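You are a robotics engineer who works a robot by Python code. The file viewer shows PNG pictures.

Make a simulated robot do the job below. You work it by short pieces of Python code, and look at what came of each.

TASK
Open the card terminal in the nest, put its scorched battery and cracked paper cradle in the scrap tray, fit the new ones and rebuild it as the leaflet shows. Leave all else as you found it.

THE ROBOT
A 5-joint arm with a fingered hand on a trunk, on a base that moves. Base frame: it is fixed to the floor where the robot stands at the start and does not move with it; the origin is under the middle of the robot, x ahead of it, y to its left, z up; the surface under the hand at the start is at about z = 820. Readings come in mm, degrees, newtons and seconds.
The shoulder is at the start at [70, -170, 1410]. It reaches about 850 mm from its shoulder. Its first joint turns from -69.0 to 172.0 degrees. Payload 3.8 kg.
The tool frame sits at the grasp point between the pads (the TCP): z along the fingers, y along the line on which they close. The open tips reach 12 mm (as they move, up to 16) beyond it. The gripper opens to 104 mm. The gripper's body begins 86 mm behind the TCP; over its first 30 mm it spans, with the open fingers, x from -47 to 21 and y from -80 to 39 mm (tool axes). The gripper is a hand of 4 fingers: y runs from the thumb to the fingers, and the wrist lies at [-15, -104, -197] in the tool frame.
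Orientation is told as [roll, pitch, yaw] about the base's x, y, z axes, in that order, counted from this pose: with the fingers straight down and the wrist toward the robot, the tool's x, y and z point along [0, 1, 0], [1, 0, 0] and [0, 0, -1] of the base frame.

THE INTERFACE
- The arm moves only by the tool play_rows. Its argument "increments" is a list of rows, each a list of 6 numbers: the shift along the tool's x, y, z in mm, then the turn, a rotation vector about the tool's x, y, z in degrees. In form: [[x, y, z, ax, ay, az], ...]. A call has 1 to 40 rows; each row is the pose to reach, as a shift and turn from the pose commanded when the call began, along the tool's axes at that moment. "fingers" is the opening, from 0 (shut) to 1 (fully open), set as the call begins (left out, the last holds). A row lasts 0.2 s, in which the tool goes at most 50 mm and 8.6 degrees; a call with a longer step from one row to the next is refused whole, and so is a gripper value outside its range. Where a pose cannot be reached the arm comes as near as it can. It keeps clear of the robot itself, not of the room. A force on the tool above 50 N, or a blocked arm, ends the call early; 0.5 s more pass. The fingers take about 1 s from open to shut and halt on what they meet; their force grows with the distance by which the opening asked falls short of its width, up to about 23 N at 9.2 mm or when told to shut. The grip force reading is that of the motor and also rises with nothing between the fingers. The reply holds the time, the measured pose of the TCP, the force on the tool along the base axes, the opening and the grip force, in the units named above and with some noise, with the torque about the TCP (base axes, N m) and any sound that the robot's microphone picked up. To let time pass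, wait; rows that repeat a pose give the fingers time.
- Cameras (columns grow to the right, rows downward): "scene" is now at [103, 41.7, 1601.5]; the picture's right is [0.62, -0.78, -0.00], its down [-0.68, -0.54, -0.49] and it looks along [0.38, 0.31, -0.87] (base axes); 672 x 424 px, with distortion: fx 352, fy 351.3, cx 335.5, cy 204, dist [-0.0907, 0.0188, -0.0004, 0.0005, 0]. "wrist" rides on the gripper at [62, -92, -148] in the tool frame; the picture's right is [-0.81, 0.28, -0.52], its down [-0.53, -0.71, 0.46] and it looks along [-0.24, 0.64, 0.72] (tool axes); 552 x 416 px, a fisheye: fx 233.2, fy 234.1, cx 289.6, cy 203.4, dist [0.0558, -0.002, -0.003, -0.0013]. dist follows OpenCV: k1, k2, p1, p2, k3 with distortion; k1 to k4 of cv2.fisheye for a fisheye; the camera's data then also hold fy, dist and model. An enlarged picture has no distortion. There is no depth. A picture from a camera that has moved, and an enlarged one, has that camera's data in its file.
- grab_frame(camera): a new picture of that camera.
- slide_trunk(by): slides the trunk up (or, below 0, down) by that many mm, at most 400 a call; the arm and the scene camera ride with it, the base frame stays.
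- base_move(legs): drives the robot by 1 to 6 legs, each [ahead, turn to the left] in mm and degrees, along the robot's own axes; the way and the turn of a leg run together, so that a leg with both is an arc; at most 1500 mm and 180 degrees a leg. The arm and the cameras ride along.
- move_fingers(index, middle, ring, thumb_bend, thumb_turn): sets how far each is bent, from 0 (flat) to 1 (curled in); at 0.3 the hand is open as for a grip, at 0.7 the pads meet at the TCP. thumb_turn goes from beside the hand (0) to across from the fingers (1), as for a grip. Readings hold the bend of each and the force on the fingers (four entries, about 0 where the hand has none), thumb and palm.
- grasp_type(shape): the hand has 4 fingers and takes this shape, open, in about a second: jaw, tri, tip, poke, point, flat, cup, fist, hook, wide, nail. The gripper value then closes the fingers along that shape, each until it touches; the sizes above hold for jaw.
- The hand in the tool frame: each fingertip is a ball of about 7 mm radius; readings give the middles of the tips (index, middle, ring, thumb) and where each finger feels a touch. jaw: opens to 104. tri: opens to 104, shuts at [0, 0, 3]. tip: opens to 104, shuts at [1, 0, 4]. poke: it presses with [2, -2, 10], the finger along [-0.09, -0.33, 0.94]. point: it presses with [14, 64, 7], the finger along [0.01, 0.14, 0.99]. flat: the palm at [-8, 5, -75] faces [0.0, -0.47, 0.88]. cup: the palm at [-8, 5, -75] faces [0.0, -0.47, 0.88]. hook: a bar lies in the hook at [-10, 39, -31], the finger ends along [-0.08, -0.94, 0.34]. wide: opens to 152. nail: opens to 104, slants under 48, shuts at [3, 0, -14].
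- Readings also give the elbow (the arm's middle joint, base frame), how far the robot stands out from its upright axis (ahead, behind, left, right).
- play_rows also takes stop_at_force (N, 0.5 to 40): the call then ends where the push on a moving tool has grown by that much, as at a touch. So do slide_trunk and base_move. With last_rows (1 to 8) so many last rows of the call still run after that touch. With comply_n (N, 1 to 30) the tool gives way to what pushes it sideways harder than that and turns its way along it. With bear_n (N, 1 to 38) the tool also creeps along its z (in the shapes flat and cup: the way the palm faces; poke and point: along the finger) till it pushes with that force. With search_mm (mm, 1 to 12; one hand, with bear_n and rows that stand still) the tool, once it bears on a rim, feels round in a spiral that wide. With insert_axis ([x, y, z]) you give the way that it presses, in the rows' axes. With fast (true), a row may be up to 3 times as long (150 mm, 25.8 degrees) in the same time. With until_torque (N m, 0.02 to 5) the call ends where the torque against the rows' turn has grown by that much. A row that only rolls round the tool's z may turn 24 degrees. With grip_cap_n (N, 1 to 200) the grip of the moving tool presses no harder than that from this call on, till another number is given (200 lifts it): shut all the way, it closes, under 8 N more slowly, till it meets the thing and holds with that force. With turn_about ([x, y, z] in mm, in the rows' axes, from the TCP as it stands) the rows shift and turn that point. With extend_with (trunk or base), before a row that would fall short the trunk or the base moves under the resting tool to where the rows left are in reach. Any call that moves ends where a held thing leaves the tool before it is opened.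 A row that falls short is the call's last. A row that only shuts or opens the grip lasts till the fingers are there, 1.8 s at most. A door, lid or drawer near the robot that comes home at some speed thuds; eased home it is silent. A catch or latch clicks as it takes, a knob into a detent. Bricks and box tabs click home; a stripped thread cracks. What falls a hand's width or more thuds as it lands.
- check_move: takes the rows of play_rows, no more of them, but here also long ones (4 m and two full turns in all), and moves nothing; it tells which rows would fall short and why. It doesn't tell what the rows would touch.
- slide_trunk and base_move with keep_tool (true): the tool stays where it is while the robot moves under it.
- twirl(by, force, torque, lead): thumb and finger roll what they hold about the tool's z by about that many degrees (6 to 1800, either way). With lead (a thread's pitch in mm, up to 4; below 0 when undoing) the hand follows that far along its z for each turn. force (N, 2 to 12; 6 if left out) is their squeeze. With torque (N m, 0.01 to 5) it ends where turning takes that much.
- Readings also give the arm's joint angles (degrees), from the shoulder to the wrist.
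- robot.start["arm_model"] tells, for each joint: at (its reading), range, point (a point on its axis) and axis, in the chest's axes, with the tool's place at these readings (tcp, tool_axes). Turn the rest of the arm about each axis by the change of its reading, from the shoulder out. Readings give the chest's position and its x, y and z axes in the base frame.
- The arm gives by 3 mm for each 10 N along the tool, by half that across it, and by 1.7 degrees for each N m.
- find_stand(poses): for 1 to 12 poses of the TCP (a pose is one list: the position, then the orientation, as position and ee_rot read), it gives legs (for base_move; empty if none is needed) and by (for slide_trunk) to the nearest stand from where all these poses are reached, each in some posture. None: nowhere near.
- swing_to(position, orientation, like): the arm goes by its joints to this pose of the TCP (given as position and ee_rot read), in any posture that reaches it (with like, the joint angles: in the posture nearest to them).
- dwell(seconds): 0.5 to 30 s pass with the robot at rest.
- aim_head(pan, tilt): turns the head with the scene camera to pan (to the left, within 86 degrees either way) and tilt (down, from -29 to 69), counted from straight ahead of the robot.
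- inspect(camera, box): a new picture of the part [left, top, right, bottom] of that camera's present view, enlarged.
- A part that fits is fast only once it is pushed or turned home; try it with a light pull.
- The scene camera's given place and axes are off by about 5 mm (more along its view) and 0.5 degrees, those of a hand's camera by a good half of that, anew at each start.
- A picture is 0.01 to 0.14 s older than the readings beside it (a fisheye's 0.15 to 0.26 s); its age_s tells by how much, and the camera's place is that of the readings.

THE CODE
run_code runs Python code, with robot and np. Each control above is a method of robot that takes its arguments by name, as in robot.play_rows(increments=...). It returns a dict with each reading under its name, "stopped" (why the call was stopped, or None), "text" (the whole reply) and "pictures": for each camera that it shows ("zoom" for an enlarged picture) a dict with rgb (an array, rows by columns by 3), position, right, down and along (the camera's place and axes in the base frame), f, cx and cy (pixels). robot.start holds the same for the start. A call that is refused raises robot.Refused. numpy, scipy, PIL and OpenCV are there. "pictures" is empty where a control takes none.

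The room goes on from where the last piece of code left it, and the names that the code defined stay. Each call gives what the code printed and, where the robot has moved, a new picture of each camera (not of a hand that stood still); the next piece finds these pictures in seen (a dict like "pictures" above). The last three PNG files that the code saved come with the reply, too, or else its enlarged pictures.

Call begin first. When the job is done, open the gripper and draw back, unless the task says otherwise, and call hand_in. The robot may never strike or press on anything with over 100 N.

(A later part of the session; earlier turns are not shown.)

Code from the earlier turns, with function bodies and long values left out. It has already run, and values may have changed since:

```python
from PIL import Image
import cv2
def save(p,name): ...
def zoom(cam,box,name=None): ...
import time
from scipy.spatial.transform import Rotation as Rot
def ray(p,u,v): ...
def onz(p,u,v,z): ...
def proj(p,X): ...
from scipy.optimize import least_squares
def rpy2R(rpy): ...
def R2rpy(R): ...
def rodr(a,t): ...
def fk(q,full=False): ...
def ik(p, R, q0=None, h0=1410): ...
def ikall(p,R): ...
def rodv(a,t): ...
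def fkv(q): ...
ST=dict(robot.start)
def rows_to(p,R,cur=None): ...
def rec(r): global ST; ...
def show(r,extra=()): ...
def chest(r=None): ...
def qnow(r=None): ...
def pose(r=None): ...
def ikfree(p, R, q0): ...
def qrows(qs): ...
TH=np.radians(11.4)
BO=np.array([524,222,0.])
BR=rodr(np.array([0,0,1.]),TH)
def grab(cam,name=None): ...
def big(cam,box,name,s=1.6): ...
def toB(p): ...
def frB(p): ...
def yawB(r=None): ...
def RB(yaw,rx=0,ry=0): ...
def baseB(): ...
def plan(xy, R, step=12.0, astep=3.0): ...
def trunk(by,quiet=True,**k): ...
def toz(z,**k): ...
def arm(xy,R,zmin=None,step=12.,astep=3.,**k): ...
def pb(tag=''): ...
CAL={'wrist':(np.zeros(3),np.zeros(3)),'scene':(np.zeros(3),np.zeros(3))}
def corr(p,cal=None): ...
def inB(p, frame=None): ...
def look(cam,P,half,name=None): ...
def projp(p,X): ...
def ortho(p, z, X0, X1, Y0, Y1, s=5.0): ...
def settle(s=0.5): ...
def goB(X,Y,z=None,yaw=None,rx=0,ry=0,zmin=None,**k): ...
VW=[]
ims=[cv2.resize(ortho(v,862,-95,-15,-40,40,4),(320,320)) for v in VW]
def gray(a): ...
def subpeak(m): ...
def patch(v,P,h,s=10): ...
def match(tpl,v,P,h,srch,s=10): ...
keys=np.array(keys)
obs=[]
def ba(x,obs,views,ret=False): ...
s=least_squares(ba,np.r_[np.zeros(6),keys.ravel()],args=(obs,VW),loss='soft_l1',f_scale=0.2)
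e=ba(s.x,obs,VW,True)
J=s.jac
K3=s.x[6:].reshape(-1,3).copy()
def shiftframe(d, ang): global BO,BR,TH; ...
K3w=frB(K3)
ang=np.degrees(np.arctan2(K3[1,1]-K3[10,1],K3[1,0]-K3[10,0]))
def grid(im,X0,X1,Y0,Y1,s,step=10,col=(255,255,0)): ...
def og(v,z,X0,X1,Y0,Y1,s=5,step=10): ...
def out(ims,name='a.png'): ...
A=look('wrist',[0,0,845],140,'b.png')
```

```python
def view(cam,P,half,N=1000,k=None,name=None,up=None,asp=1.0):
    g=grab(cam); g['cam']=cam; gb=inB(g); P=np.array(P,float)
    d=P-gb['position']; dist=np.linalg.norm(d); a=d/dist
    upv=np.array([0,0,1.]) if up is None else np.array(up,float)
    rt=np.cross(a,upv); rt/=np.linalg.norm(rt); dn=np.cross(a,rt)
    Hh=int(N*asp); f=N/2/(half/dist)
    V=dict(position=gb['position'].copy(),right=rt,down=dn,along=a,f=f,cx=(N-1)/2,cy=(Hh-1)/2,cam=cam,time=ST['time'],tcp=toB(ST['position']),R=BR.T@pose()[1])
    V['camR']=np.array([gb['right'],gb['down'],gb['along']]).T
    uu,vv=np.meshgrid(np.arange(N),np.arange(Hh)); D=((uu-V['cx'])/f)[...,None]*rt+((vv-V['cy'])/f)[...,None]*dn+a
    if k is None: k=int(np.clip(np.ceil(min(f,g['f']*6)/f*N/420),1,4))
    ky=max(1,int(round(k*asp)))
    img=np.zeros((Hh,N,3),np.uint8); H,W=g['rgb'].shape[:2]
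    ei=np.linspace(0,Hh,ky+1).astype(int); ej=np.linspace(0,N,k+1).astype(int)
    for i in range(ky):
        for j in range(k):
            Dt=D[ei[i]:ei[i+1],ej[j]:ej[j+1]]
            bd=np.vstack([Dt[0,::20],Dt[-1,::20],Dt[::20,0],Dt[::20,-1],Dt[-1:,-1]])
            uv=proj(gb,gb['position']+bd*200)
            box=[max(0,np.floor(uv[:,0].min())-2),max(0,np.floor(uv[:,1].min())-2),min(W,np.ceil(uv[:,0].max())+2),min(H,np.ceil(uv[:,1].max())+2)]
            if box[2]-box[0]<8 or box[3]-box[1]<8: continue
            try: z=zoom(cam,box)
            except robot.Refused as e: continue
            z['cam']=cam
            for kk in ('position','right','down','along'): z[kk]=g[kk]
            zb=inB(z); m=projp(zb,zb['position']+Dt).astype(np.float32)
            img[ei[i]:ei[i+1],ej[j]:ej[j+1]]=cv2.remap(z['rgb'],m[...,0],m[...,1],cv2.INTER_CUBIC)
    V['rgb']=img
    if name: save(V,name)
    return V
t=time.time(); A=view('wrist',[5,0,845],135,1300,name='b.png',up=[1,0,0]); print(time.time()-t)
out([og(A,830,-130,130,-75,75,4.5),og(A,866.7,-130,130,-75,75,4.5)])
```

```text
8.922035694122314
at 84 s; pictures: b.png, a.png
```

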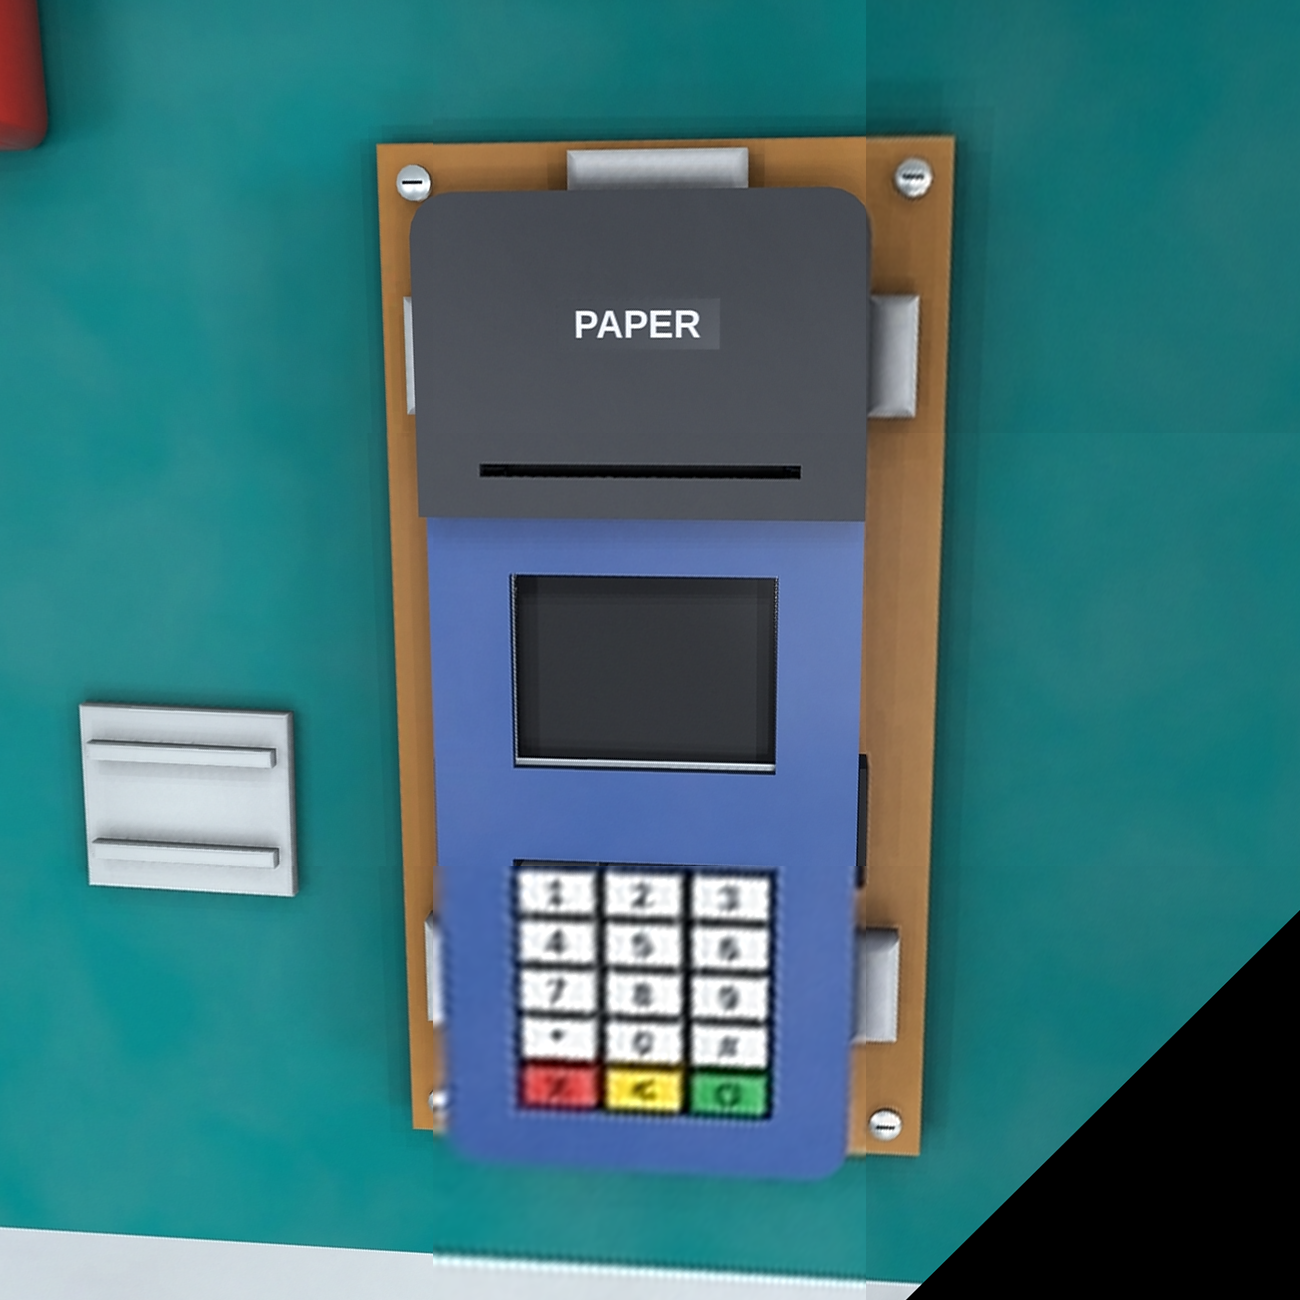

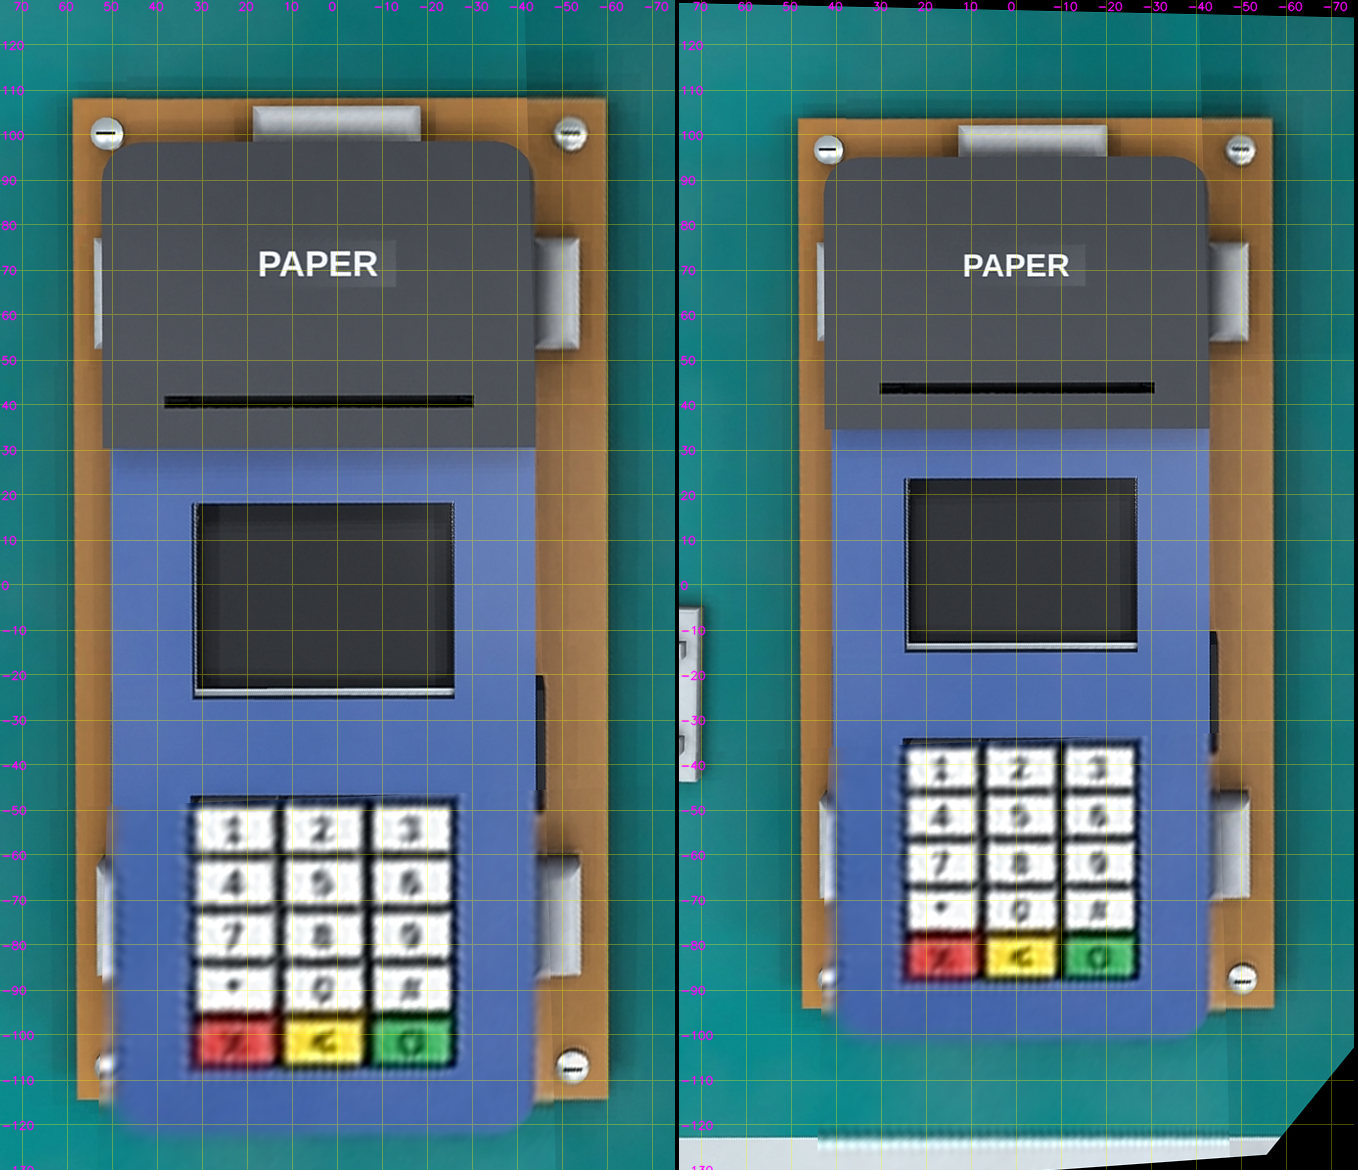

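```python
shiftframe([-3.1,-0.3],0.0)
def view(cam,P,half,N=1000,k=None,name=None,up=(1,0,0),asp=1.0,g=None):
    if g is None: g=grab(cam); g['cam']=cam
    gb=inB(g); P=np.array(P,float)
    d=P-gb['position']; dist=np.linalg.norm(d); a=d/dist
    rt=np.cross(a,np.array(up,float)); rt/=np.linalg.norm(rt); dn=np.cross(a,rt)
    Hh=int(N*asp); f=N/2/(half/dist)
    V=dict(position=gb['position'].copy(),right=rt,down=dn,along=a,f=f,cx=(N-1)/2,cy=(Hh-1)/2,cam=cam,time=ST['time'],tcp=toB(ST['position']),R=BR.T@pose()[1],g={k_:v for k_,v in g.items() if k_!='rgb'})
    V['camR']=np.array([gb['right'],gb['down'],gb['along']]).T
    uu,vv=np.meshgrid(np.arange(N),np.arange(Hh)); D=((uu-V['cx'])/f)[...,None]*rt+((vv-V['cy'])/f)[...,None]*dn+a
    fw=min(f,g['f']*6)
    if k is None: k=int(np.clip(np.ceil(fw/f*N/450),1,4))
    ky=max(1,int(round(k*asp)))
    img=np.zeros((Hh,N,3),np.uint8); H,W=g['rgb'].shape[:2]
    def tile(i0,i1,j0,j1,depth):
        Dt=D[i0:i1,j0:j1]
        bd=np.vstack([Dt[0,::10],Dt[-1,::10],Dt[::10,0],Dt[::10,-1],Dt[-1:,-1]])
        if (bd@gb['along']).max()<0.2: return
        bd=bd[bd@gb['along']>0.05]
        uv=proj(gb,gb['position']+bd*200)
        box=[max(0,np.floor(uv[:,0].min())-2),max(0,np.floor(uv[:,1].min())-2),min(W,np.ceil(uv[:,0].max())+2),min(H,np.ceil(uv[:,1].max())+2)]
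        if box[2]-box[0]<8 or box[3]-box[1]<8: return
        try: z=zoom(cam,box)
        except robot.Refused as e: return
        z['cam']=cam
        for kk in ('position','right','down','along'): z[kk]=g[kk]
        zb=inB(z); m=projp(zb,zb['position']+Dt).astype(np.float32)
        img[i0:i1,j0:j1]=cv2.remap(z['rgb'],m[...,0],m[...,1],cv2.INTER_CUBIC)
        c=Dt[Dt.shape[0]//2,Dt.shape[1]//2]; ca=(c@gb['along'])/np.linalg.norm(c)
        if depth<1 and z['f']/max(ca,.2)<0.45*fw and ca>0.35:
            im,jm=(i0+i1)//2,(j0+j1)//2
            for t in ((i0,im,j0,jm),(i0,im,jm,j1),(im,i1,j0,jm),(im,i1,jm,j1)): tile(*t,depth+1)
    ei=np.linspace(0,Hh,ky+1).astype(int); ej=np.linspace(0,N,k+1).astype(int)
    for i in range(ky):
        for j in range(k): tile(ei[i],ei[i+1],ej[j],ej[j+1],0)
    V['rgb']=img
    if name: save(V,name)
    return V
NV=[]
goB(100,80,1010,90); NV.append(view('wrist',[0,0,845],135,1400))
goB(40,0,960,90); NV.append(view('wrist',[0,0,845],150,1500,name='a.png'))
goB(-10,-20,960,75); NV.append(view('wrist',[0,0,845],150,1500))
goB(60,0,970,130); NV.append(view('wrist',[0,0,845],150,1500,name='b.png'))
goB(30,130,980,90); NV.append(view('wrist',[0,0,845],150,1500,name='c.png'))
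```

```text
at 106 s; pictures: scene, wrist, a.png, b.png, c.png
```

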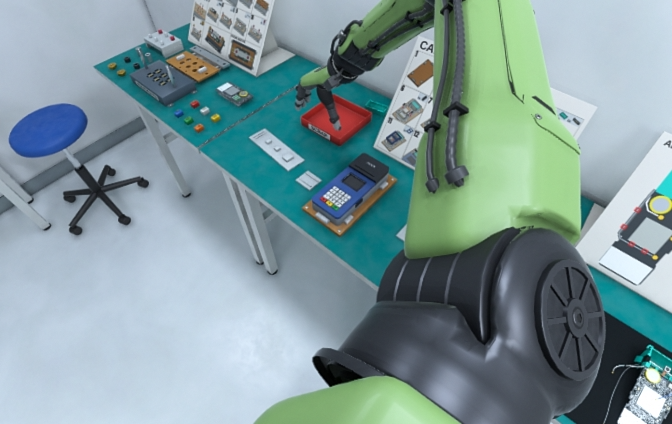

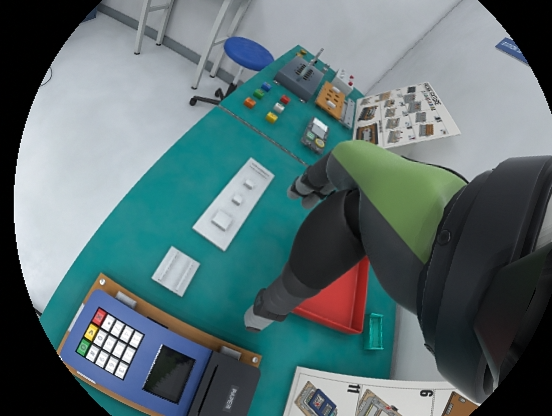

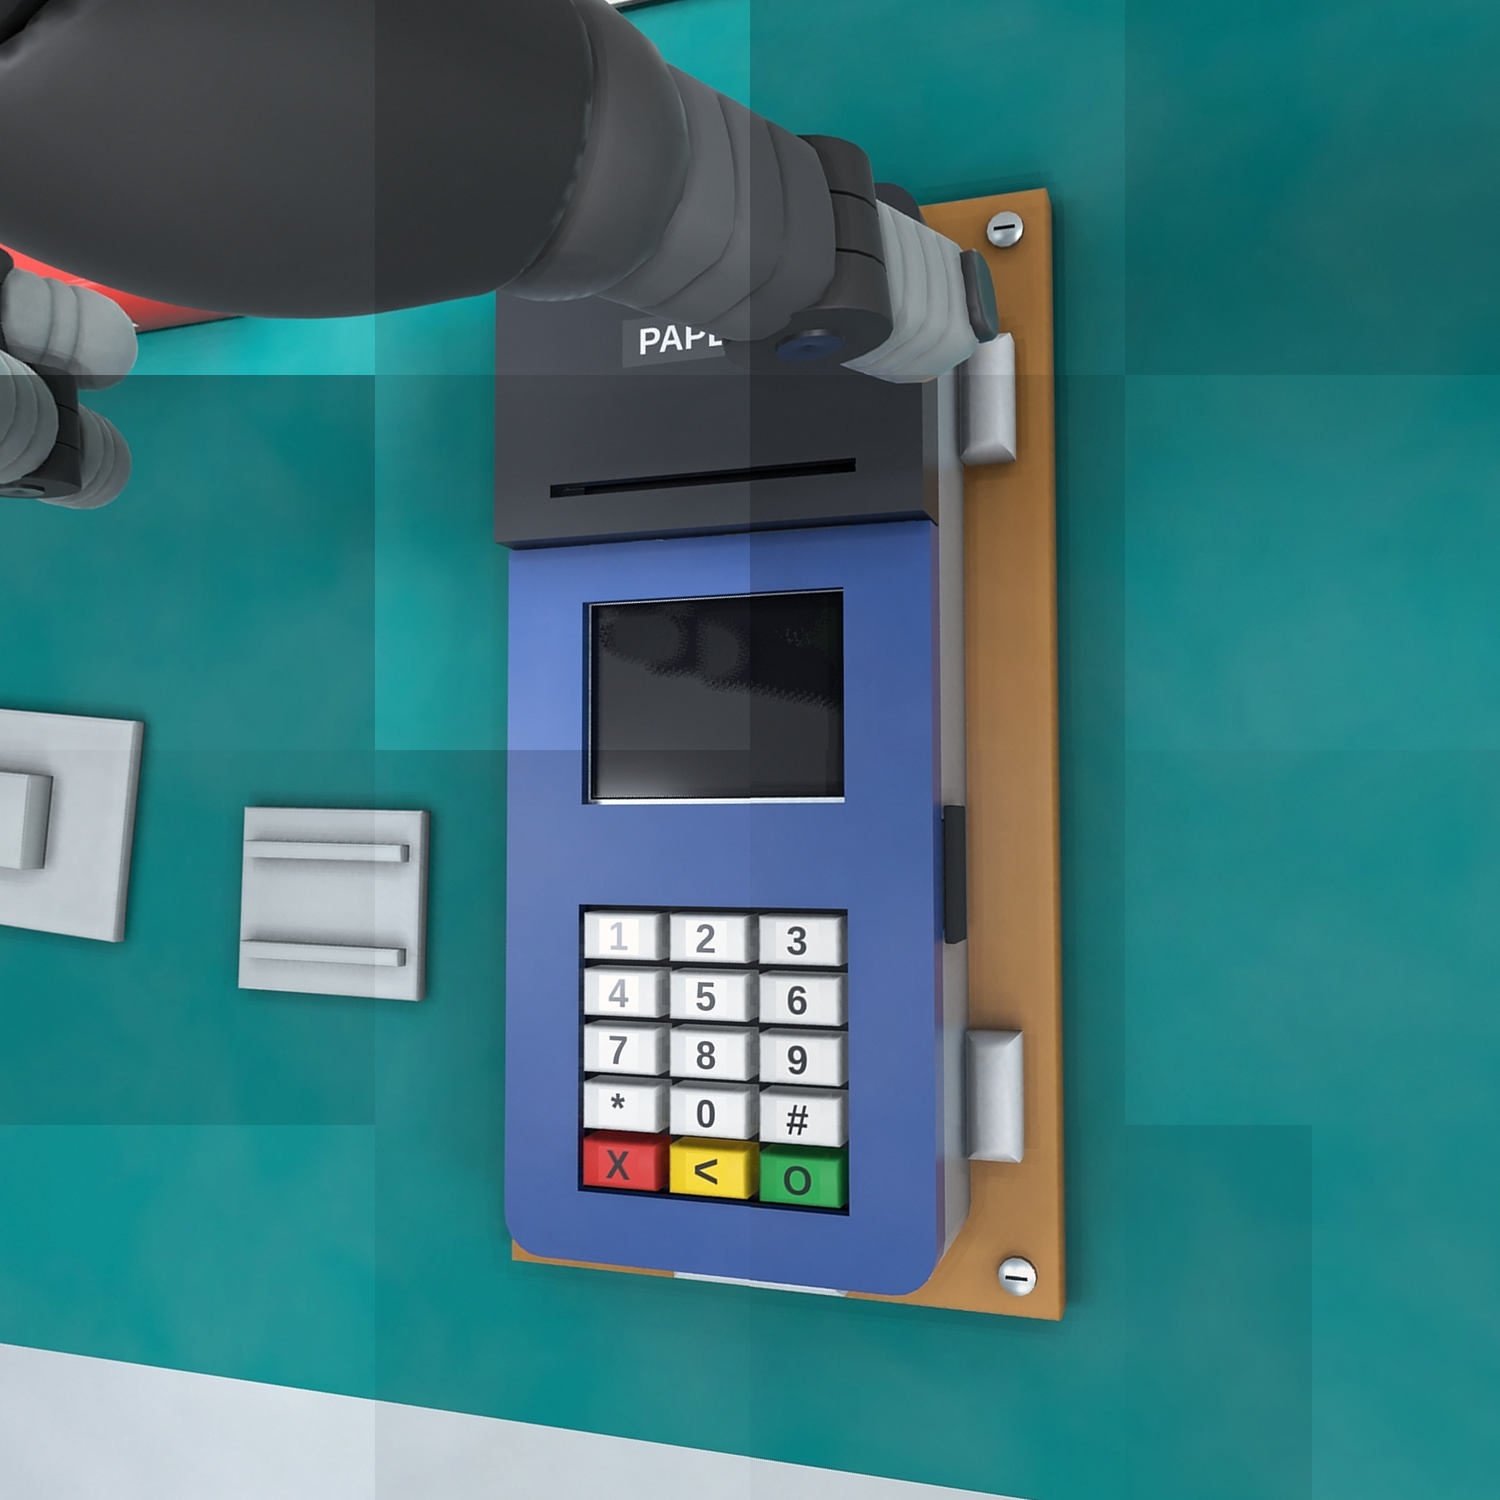

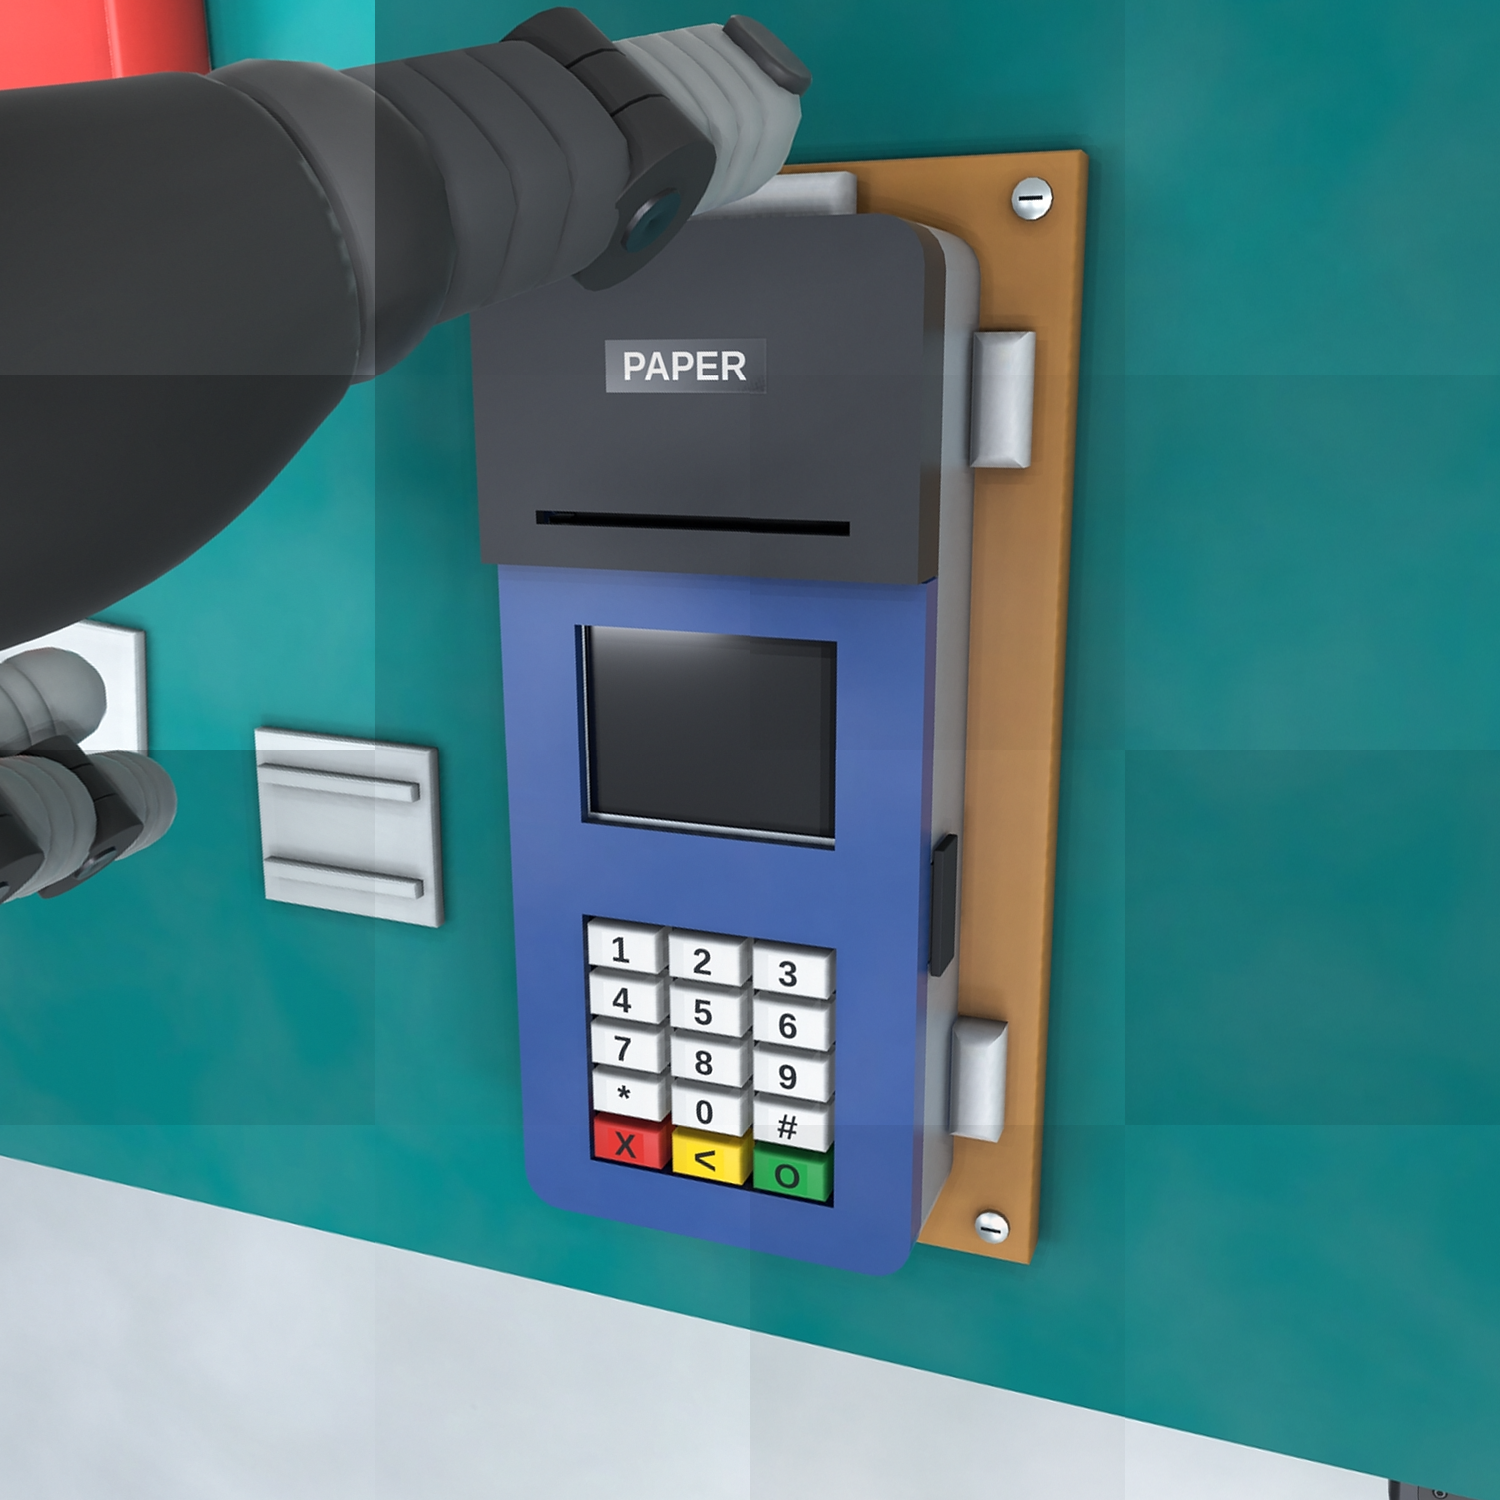

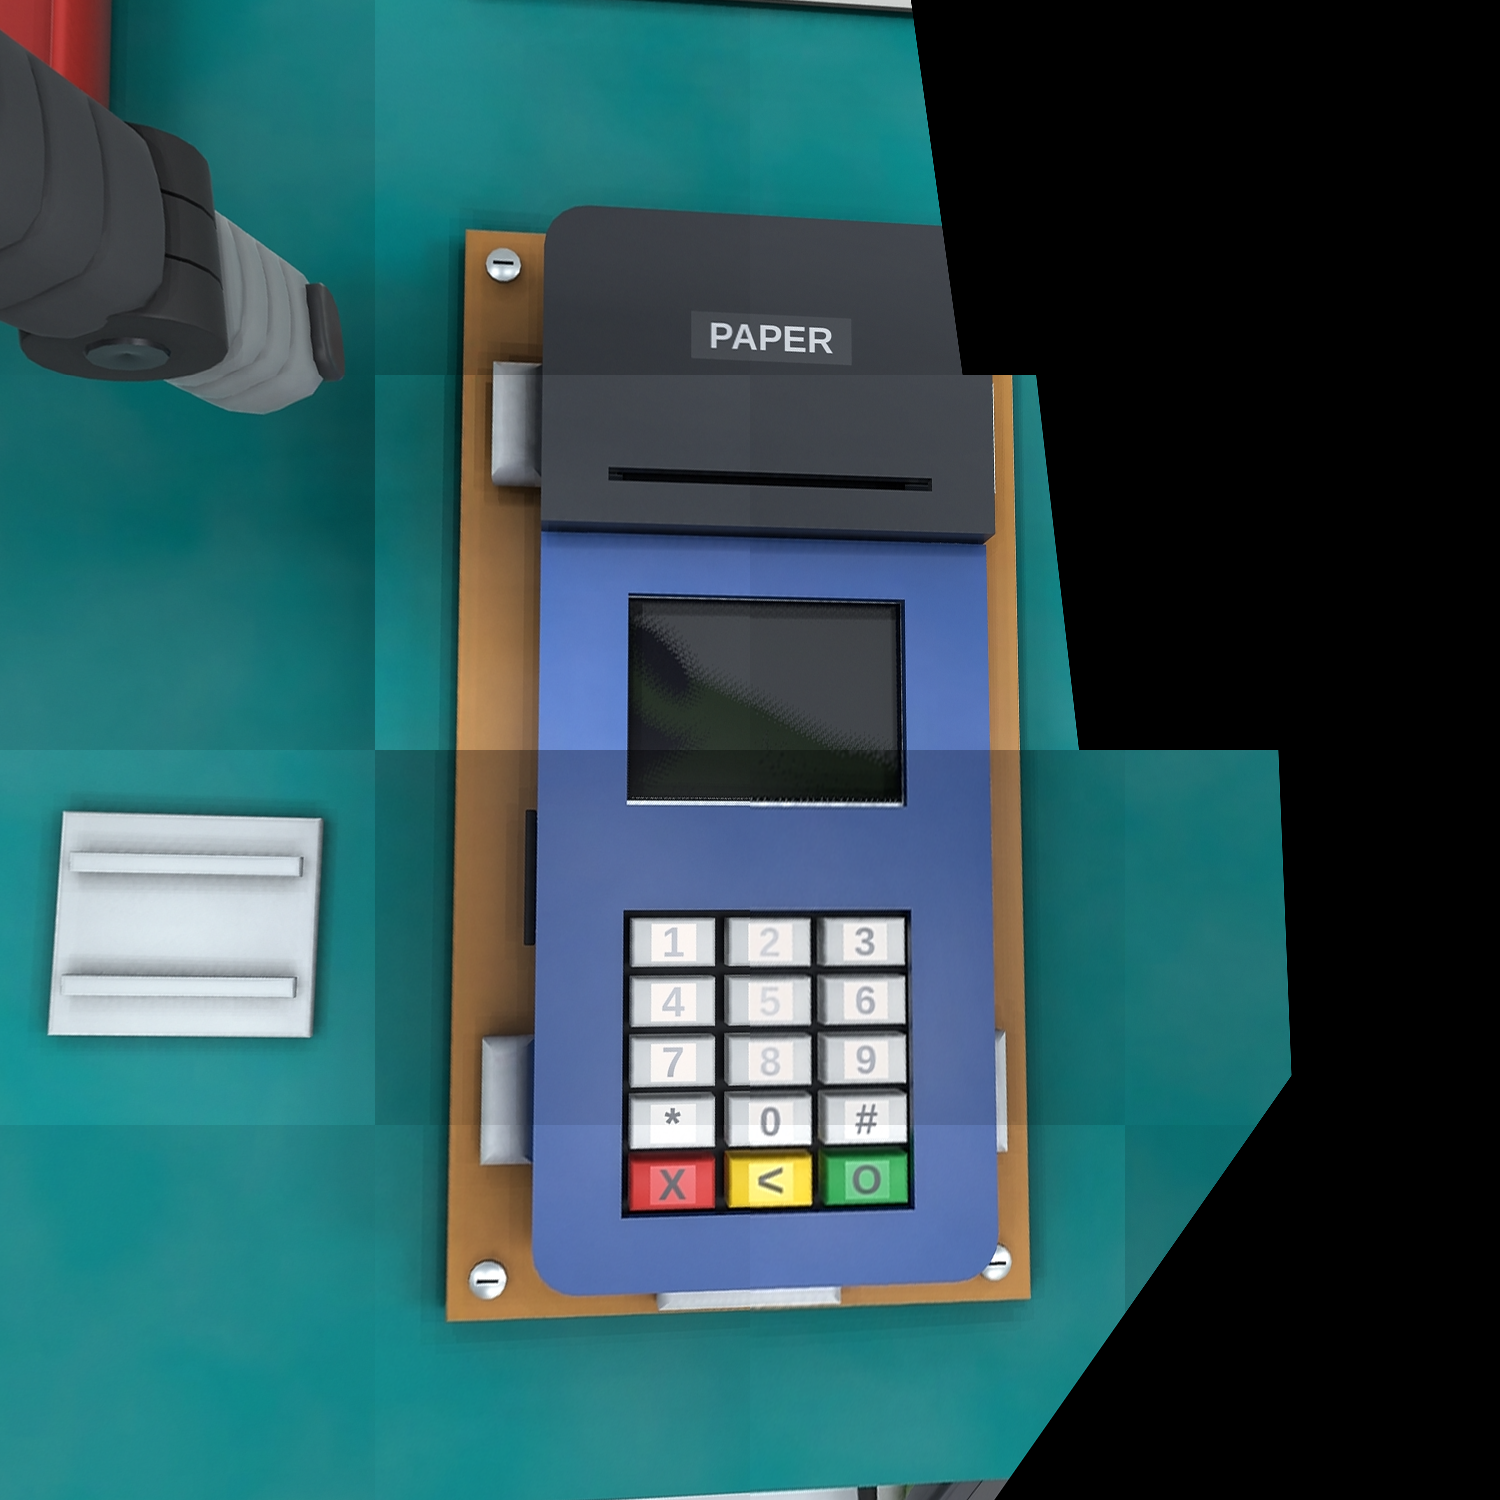

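```python
def screw(v,P,srch=5,s=10):
    h=srch+6; im=ortho(v,P[2],P[0]-h,P[0]+h,P[1]-h,P[1]+h,s).astype(np.float32)
    yy,xx=np.meshgrid((np.arange(10*s)+.5)/s-5,(np.arange(10*s)+.5)/s-5)
    tp=(np.hypot(xx,yy)<3.5).astype(np.float32); tp[(np.abs(xx)<.45)&(np.abs(yy)<2.1)]=-0.6; tp=cv2.GaussianBlur(tp,(0,0),2)
    m=cv2.matchTemplate(im[...,2].copy(),tp,cv2.TM_CCOEFF_NORMED); i,j,sc=subpeak(m)
    ci,cj=i+5*s,j+5*s
    yy,xx=np.meshgrid((np.arange(56)+.5)/s-2.8,(np.arange(24)+.5)/s-1.2)
    t2=1-((np.abs(xx)<.45)&(np.abs(yy)<2.1)).astype(np.float32); t2=cv2.GaussianBlur(t2,(0,0),1.5)
    i0,j0=int(ci)-12-10,int(cj)-28-10
    if i0<0 or j0<0: return None,0
    sub=im[i0:i0+44,j0:j0+76].mean(2)
    if sub.shape!=(44,76): return None,0
    i,j,sc2=subpeak(cv2.matchTemplate(sub,t2,cv2.TM_CCOEFF_NORMED))
    return np.array([P[0]+h-(i0+i+12)/s,P[1]+h-(j0+j+28)/s,P[2]]),min(sc+.15,sc2)
SCR=np.array([[103.5,51.4,830],[103.5,-51.4,830],[-103.5,51.4,830],[-103.5,-51.4,830]])
K3=toB(K3w)
def reB(v):
    q=inB(v['raw']); return q
VW2=[reB(v) for v in VW]
pts=[*K3,*SCR,[74,8,872],[74,-8,872]]
obs=[]; allv=VW2+NV
for k,P in enumerate(pts):
    P=np.array(P,float)
    for i,v in enumerate(allv):
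        uv=projp(v,P); H,W=v['rgb'].shape[:2]
        if not(20<uv[0]<W-20 and 20<uv[1]<H-20): continue
        if 12<=k<16: Q,sc=screw(v,P); print(k,i,Q,round(sc,2))
        elif k<12: Q,sc=match(patch(VW2[0],P,3.6),v,P,3.6,3)
        else: Q,sc=match(patch(NV[0],P,4.5),v,P,4.5,5)
        if sc>0.72: obs.append((i,k,*projp(v,Q)))
def recam(v,dcal,dp):
    # dcal: extra mount correction in the real camera's axes; dp: pose error about the TCP
    M=v['camR'] if 'camR' in v else np.array([v['right'],v['down'],v['along']]).T
    Rc=M@Rot.from_rotvec(dcal[:3]/1000).as_matrix()@M.T; pos=v['position']+M@dcal[3:6]
    Rp=Rot.from_rotvec(dp[3:]/1000).as_matrix(); c=v['tcp'] if 'tcp' in v else toB(v['raw']['st']['position'])
    q=dict(v); q['position']=Rp@(pos-c)+c+dp[:3]
    for k in ('right','down','along'): q[k]=Rp@Rc@v[k]
    return q
nv=len(allv); OB=np.array(obs)
def ba2(x,ret=False):
    dp=x[6:6+6*nv].reshape(nv,6); X=x[6+6*nv:].reshape(-1,3); o=[]
    for i,v in enumerate(allv):
        q=recam(v,x[:6],dp[i]); m=OB[:,0]==i; Xi=X[OB[m,1].astype(int)]
        o.append((projp(q,Xi)-OB[m,2:])*((Xi-q['position'])@q['along'])[:,None]/q['f'])
    o=np.vstack(o)
    return o if ret else np.r_[o.ravel()/0.05,(dp[:,:3]/0.45).ravel(),(dp[:,3:]/1.5).ravel(),x[:3]/5,x[3:6]/3]
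s2=least_squares(ba2,np.r_[np.zeros(6+6*nv),np.array(pts,float).ravel()],loss='soft_l1',f_scale=2)
print('dcal',s2.x[:6],'rms',ba2(s2.x,True).std()); print(s2.x[6:6+6*nv].reshape(nv,6)); XX=s2.x[6+6*nv:].reshape(-1,3); print(XX)
```

```text
12 10 [104.44  52.95 830.  ] 0.82
12 11 [102.78  49.72 830.  ] 0.43
12 12 [109.74  51.29 830.  ] 0.13
12 13 [107.38  52.93 830.  ] 0.07
12 14 [105.36  51.08 830.  ] 0.91
13 10 [104.58 -50.92 830.  ] 0.83
13 11 [106.25 -49.45 830.  ] 0.91
13 12 [108.16 -49.72 830.  ] 0.93
13 13 [104.04 -48.78 830.  ] 0.8
13 14 [ 97.4  -44.87 830.  ] 0.1
14 0 [-105.05   52.72  830.  ] 0.49
14 1 [-105.8    51.78  830.  ] 0.26
14 2 [-103.83   51.34  830.  ] 0.78
14 3 [-105.2   56.4  830. ] 0.2
14 4 [-98.08  55.3  830.  ] 0.23
14 5 [-104.57   52.09  830.  ] 0.87
14 6 [-104.24   52.44  830.  ] 0.39
14 7 [-109.97   48.    830.  ] 0.1
14 8 [-103.95   52.81  830.  ] 0.46
14 9 [-108.1   56.4  830. ] 0.1
14 10 [-104.75   52.61  830.  ] 0.83
14 11 [-105.9    53.96  830.  ] 0.14
14 12 [-102.87   53.37  830.  ] 0.8
14 13 [-101.54   51.97  830.  ] 0.23
14 14 [-104.98   50.45  830.  ] 0.84
15 10 [-105.    -50.88  830.  ] 0.9
15 11 [-103.07  -49.64  830.  ] 0.81
15 12 [-102.65  -50.44  830.  ] 0.8
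15 13 [-104.88  -49.42  830.  ] 0.85
15 14 [-104.74  -53.5   830.  ] 0.64
dcal [ 6.35 -4.76  1.08  0.79  2.25  0.58] rms 0.023551126603882946
[[ 0.79  0.08 -0.66  0.05 -1.03  0.03]
 [ 0.89  0.37  0.79  0.23 -0.21 -0.71]
 [ 0.12  0.56  0.54  0.76  0.2   0.01]
 [-0.75  0.28  0.1   0.55  0.49  0.24]
 [ 0.12  0.24  0.24  0.21  0.16 -1.04]
 [-0.16 -0.22 -0.26 -0.09 -0.19  1.11]
 [ 0.15 -0.03 -0.89  0.46 -0.8  -1.52]
 [ 0.09  0.2  -0.27  0.31 -0.41  1.25]
 [ 0.01 -0.29  0.32  0.31  0.05 -1.37]
 [-0.14  0.19  0.22 -1.52  0.6  -1.29]
 [-0.64 -0.37  0.    0.83 -1.64  2.21]
 [-0.97 -0.58  0.78 -1.82  0.01  1.84]
 [-0.17 -0.32 -0.55 -0.26  1.71 -0.33]
 [ 0.32 -0.75  0.17 -1.51  1.28  0.36]
 [ 0.21  0.51 -0.61  1.35  0.52  0.23]]
[[ -36.28   17.17  867.  ]
 [ -36.18   -0.28  867.04]
 [ -36.07  -17.73  867.02]
 [ -46.84   17.15  866.96]
 [ -46.73   -0.32  867.  ]
 [ -46.65  -17.77  867.02]
 [ -57.41   17.11  867.  ]
 [ -57.29   -0.36  867.01]
 [ -57.13  -17.86  867.04]
 [ -67.95   17.06  867.  ]
 [ -67.86   -0.4   867.  ]
 [ -67.74  -17.86  867.07]
 [ 103.04   52.02  833.41]
 [ 103.86  -50.37  833.1 ]
 [-103.45   50.4   833.65]
 [-102.79  -51.82  833.57]
 [  73.88    7.56  871.59]
 [  73.98   -8.36  871.59]]
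at 106 s; pictures: none, as the robot has not moved
```

```python
rv,dt=CAL['wrist']; CAL['wrist']=((Rot.from_rotvec(rv)*Rot.from_rotvec(s2.x[:3]/1000)).as_rotvec(),dt+s2.x[3:6]); print(CAL)
ALLV=[recam(v,s2.x[:6],s2.x[6+6*i:12+6*i]) for i,v in enumerate(allv)]
def reframe(v,d,ang):
    Rz=rodr(np.array([0,0,1.]),np.radians(ang)); q=dict(v); d=np.r_[d,0][:3]
    q['position']=Rz.T@(v['position']-d)
    for k in ('right','down','along'): q[k]=Rz.T@v[k]
    if 'tcp' in v: q['tcp']=Rz.T@(v['tcp']-d); q['R']=Rz.T@v['R']; q['camR']=Rz.T@v['camR']
    return q
NV=[reframe(v,[.165,.06],.43) for v in ALLV[10:]]
shiftframe([.165,.06],.43)
LM={'RL':dict(P=np.array([103.3,51.15,833.45])),'RR':dict(P=np.array([103.3,-51.15,833.45])),'FL':dict(P=np.array([-103.3,51.15,833.45])),'FR':dict(P=np.array([-103.3,-51.15,833.45]))}
def findlm(n,cam='wrist',g=None,srch=5):
    L=LM[n]; P=L['P']; h=L.get('h',5)+srch+2
    v=view(cam,P,h*1.45,int(min(500,h*1.45*2*9)),k=1,g=g)
    if v['rgb'].max()==0: return None,0,v
    if 'tpl' in L: Q,sc=match(L['tpl'],v,P,L['h'],srch,s=L.get('s',8))
    else: Q,sc=screw(v,P,srch)
    return Q,sc,v
def loc(names=('FR','RR','FL','RL'),cam='wrist',srch=4,apply=True,quiet=False,sz=1.0,thr=0.7,syaw=0.3):
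    g=grab(cam); g['cam']=cam; ob=[]
    for n in names:
        Q,sc,v=findlm(n,cam,g,srch)
        if sc>thr: ob.append((n,Q,v['position'],sc))
    if not ob: print('loc: nothing found'); return None
    c=toB(ST['position'])
    # true = Rz(a)(measured-c)+c+d
    def res(x):
        Rz=rodr(np.array([0,0,1.]),np.radians(x[3])); o=[]
        for n,Q,pos,sc in ob:
            a=Rz@(pos-c)+c+x[:3]; b=Rz@(Q-c)+c+x[:3]; P=LM[n]['P']
            o+=list(((a+(b-a)*(P[2]-a[2])/(b[2]-a[2]))-P)[:2]/0.12)
        return np.r_[o,x[:2]/(srch*2),x[2]/sz,x[3]/syaw]
    s=least_squares(res,np.zeros(4),loss='soft_l1',f_scale=3); x=s.x
    if not quiet: print('loc',[(o[0],round(o[3],2)) for o in ob],'d',x,'res %.2f'%(np.abs(s.fun[:-4]).max()*.12),'tcp',c+x[:3],'yaw %.2f'%(R2rpy(BR.T@pose()[1])[2]+x[3]))
    if apply:
        Rz=rodr(np.array([0,0,1.]),np.radians(x[3])); shiftframe(c-Rz.T@(c+x[:3]),-x[3])
    return x
goB(0,0,930,90); t=time.time(); loc(); print(time.time()-t)
def step(d,dyaw=0):
    p=toB(ST['position']); goB(p[0]+d[0],p[1]+d[1],None,yawB()+dyaw,zmin=0); p2=toB(ST['position'])
    x=loc(('FR','RR'),apply=False,quiet=True); print('cmd',d,'read',p2-p,'vis corr',x)
for d in [(0,0),(1,0),(1,0),(-1,0),(-1,0),(0,1),(0,1),(0,-1),(0,-1),(0,0),(3,3),(-3,-3)]: step(d)
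for b in (1,1,-1,-1,-3,3):
    p=toB(ST['position']); trunk(b); settle(); print('trunk',b,toB(ST['position'])-p,loc(('FR','RR'),apply=False,quiet=True))
```

```text
{'wrist': (array([ 0.01, -0.  , -0.  ]), array([ 4.48,  2.8 , -0.07])), 'scene': (array([0., 0., 0.]), array([0., 0., 0.]))}
loc [('FR', 0.81), ('RR', 0.91)] d [-0.36 -0.55 -0.27  0.12] res 0.01 tcp [  0.97   2.58 929.83] yaw 90.40
4.993927717208862
cmd (0, 0) read [0.  0.  0.1] vis corr [ 0.05  0.06 -0.08  0.01]
cmd (1, 0) read [ 0.48 -2.2  -1.4 ] vis corr [ 0.94  0.    1.06 -0.12]
cmd (1, 0) read [2.06 0.91 0.6 ] vis corr [ 0.45 -0.27  0.26 -0.13]
cmd (-1, 0) read [-1.12 -0.04 -1.4 ] vis corr [ 1.   -0.01  1.17 -0.07]
cmd (-1, 0) read [-0.17  0.23 -0.8 ] vis corr [ 0.85  0.22 -0.52 -0.06]
cmd (0, 1) read [-1.44 -0.19  3.1 ] vis corr [-0.86  1.54  2.05 -0.11]
cmd (0, 1) read [-0.3   2.07  0.5 ] vis corr [ 1.3  -0.35  0.87  0.01]
cmd (0, -1) read [-0.32 -1.47 -1.8 ] vis corr [ 1.34 -0.75  0.68 -0.02]
cmd (0, -1) read [-0.37 -0.45 -1.2 ] vis corr [ 0.5   0.11  0.67 -0.01]
cmd (0, 0) read [ 0.4  -0.06 -0.3 ] vis corr [ 1.17 -0.19  2.4  -0.12]
cmd (3, 3) read [2.56 2.25 3.3 ] vis corr [ 2.09 -0.54  0.38 -0.18]
cmd (-3, -3) read [-1.7  -3.28 -3.4 ] vis corr [ 0.78 -0.49  1.07 -0.07]
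trunk 1 [-0.72 -0.09  0.6 ] [ 1.31 -0.17  0.02 -0.11]
trunk 1 [0.4  1.36 2.2 ] [ 1.4   0.66  1.79 -0.05]
trunk -1 [ 0.4  -0.06 -0.1 ] [ 1.44  0.68  1.85 -0.05]
trunk -1 [-1.57 -2.39 -2.4 ] [ 1.7   0.15  1.02 -0.11]
trunk -3 [ 0.78  1.81 -3.1 ] [ 0.3  -0.1  -0.05 -0.1 ]
trunk 3 [ 0.63 -1.21  1.7 ] [ 0.59  0.83 -0.18 -0.09]
at 132 s; pictures: scene, wrist, 351_zoom.png, 355_zoom.png, 356_zoom.png
```

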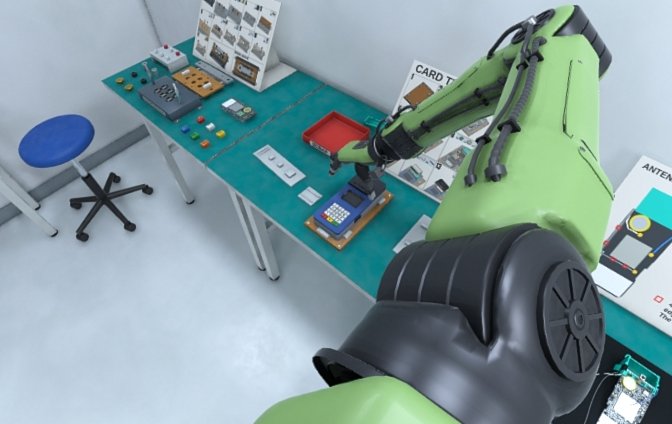

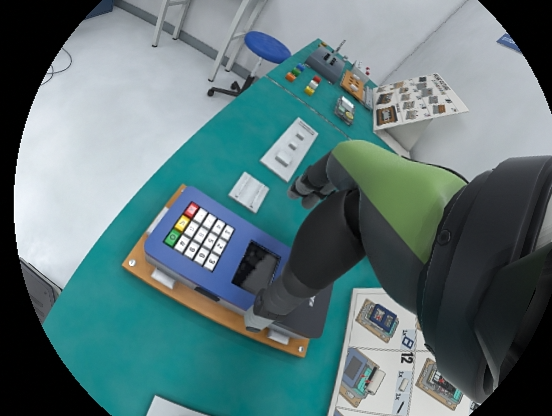

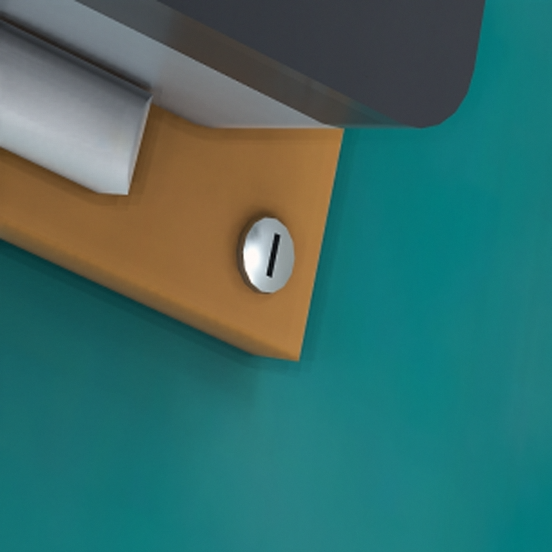

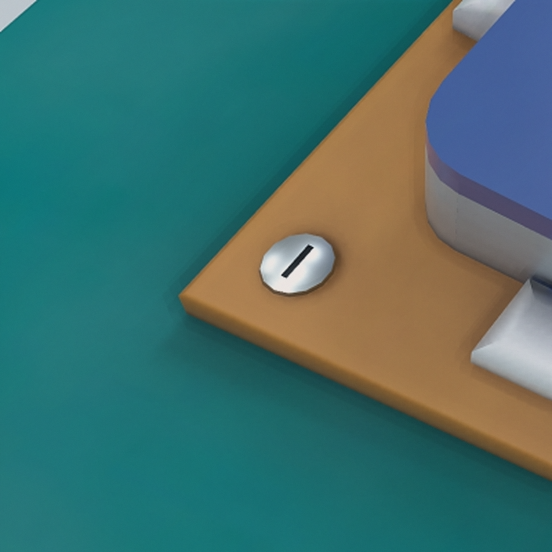

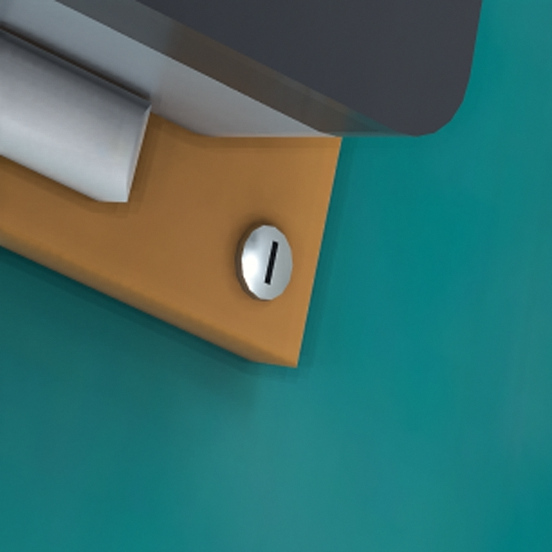

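```python
def truep(names=('FR','RR')):
    x=loc(names,apply=False,quiet=True); return toB(ST['position'])+x[:3]
def noimg():
    Image.fromarray(np.zeros((8,8,3),np.uint8)).save('a.png')
p=truep(); pr=toB(ST['position'])
for rows in [[[0.1,0,0,0,0,0]]]*3+[[[0.4,0,0,0,0,0]]]*3+[[[-0.4,0,0,0,0,0]]]*3+[[[0,0,0,0,0,0]]*5]*2+[[[0,0,0.5,0,0,0]]]*3+[[[0,0,-0.5,0,0,0]]]*3:
    t0=ST['time']; r=rec(robot.play_rows(increments=rows)); t1=ST['time']; pa=toB(ST['position']); settle(); p2=truep(); pr2=toB(ST['position'])
    print(rows[0][:3],len(rows),'dt %.1f'%(t1-t0),'true',p2-p,'read',pr2-pr,'settle',pr2-pa,qnow(),ST['chest position'],'reach' in r['text']); p=p2; pr=pr2
noimg()
```

```text
[0.1, 0, 0] 1 dt 0.2 true [0.03 0.04 0.13] read [0.01 0.1  0.  ] settle [-0.1   0.01  0.  ] [-53.   97.1  92.7  -4.1  99.2] [107.5, -306.0, 1349.0] False
[0.1, 0, 0] 1 dt 0.7 true [ 0.01  0.09 -0.01] read [0. 0. 0.] settle [0. 0. 0.] [-53.   97.1  92.7  -4.1  99.2] [107.5, -306.0, 1349.0] False
[0.1, 0, 0] 1 dt 0.5 true [-0.02 -0.01 -0.  ] read [0. 0. 0.] settle [0. 0. 0.] [-53.   97.1  92.7  -4.1  99.2] [107.5, -306.0, 1349.0] False
[0.4, 0, 0] 1 dt 0.4 true [-1.14  0.63  3.28] read [-1.29  1.51  2.3 ] settle [-0.1   0.01  0.1 ] [-53.   97.3  92.7  -4.1  99.4] [107.5, -306.0, 1349.0] False
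[0.4, 0, 0] 1 dt 0.6 true [-0.85 -1.96 -0.67] read [-0.89 -1.89 -0.6 ] settle [0. 0. 0.] [-53.   97.2  92.9  -4.2  99.3] [107.5, -306.0, 1349.0] False
[0.4, 0, 0] 1 dt 0.6 true [ 0.39  2.16 -1.16] read [-0.05  1.73 -1.4 ] settle [-0.01 -0.1   0.  ] [-53.   97.4  92.9  -4.3  99.5] [108.0, -305.1, 1346.9] False
[-0.4, 0, 0] 1 dt 0.4 true [ 0.    0.04 -0.11] read [0. 0. 0.] settle [0. 0. 0.] [-53.   97.4  92.9  -4.3  99.5] [108.0, -305.2, 1346.9] False
[-0.4, 0, 0] 1 dt 0.3 true [ 0.54 -1.36  0.32] read [ 1.82 -0.68  0.2 ] settle [0.01 0.1  0.1 ] [-53.   97.2  92.7  -4.1  99.3] [107.9, -305.2, 1346.9] False
[-0.4, 0, 0] 1 dt 0.7 true [ 1.26 -0.56  0.25] read [-0.08 -1.2   1.5 ] settle [-0.01 -0.1  -0.1 ] [-53.   97.2  92.7  -4.1  99.4] [108.1, -304.7, 1348.6] False
[0, 0, 0] 5 dt 1.2 true [0.03 0.13 0.01] read [0.01 0.1  0.  ] settle [0. 0. 0.] [-53.   97.2  92.7  -4.1  99.4] [108.2, -304.7, 1348.6] False
[0, 0, 0] 5 dt 1.2 true [-0.02 -0.   -0.  ] read [0. 0. 0.] settle [0. 0. 0.] [-53.   97.2  92.7  -4.1  99.4] [108.2, -304.7, 1348.6] False
[0, 0, 0.5] 1 dt 0.5 true [ 0.37 -0.2  -0.1 ] read [ 0.28 -0.14 -0.1 ] settle [ 0.08 -0.11 -0.1 ] [-53.   97.2  92.6  -4.   99.4] [108.2, -304.7, 1348.6] False
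[0, 0, 0.5] 1 dt 0.4 true [-0.02 -0.    0.01] read [0. 0. 0.] settle [0. 0. 0.] [-53.   97.2  92.6  -4.   99.4] [108.2, -304.7, 1348.6] False
[0, 0, 0.5] 1 dt 0.4 true [-0.02  0.02 -0.07] read [0. 0. 0.] settle [0. 0. 0.] [-53.   97.2  92.6  -4.   99.4] [108.2, -304.7, 1348.6] False
[0, 0, -0.5] 1 dt 0.3 true [-2.97  0.84  0.94] read [-2.17  1.74 -0.4 ] settle [ 0.1  -0.01  0.  ] [-53.   97.3  92.9  -4.2  99.4] [108.2, -304.7, 1348.6] False
[0, 0, -0.5] 1 dt 0.5 true [ 1.18  0.35 -1.71] read [ 1.43  0.09 -0.7 ] settle [-0.08  0.11  0.2 ] [-53.   97.4  92.6  -4.   99.5] [105.8, -305.2, 1348.0] False
[0, 0, -0.5] 1 dt 0.5 true [-0.41 -0.91  2.29] read [-0.4  -1.36  1.9 ] settle [-0.01 -0.1  -0.2 ] [-53.   97.2  92.7  -4.1  99.4] [107.3, -305.0, 1349.1] False
at 150 s; pictures: scene, wrist, a.png
```

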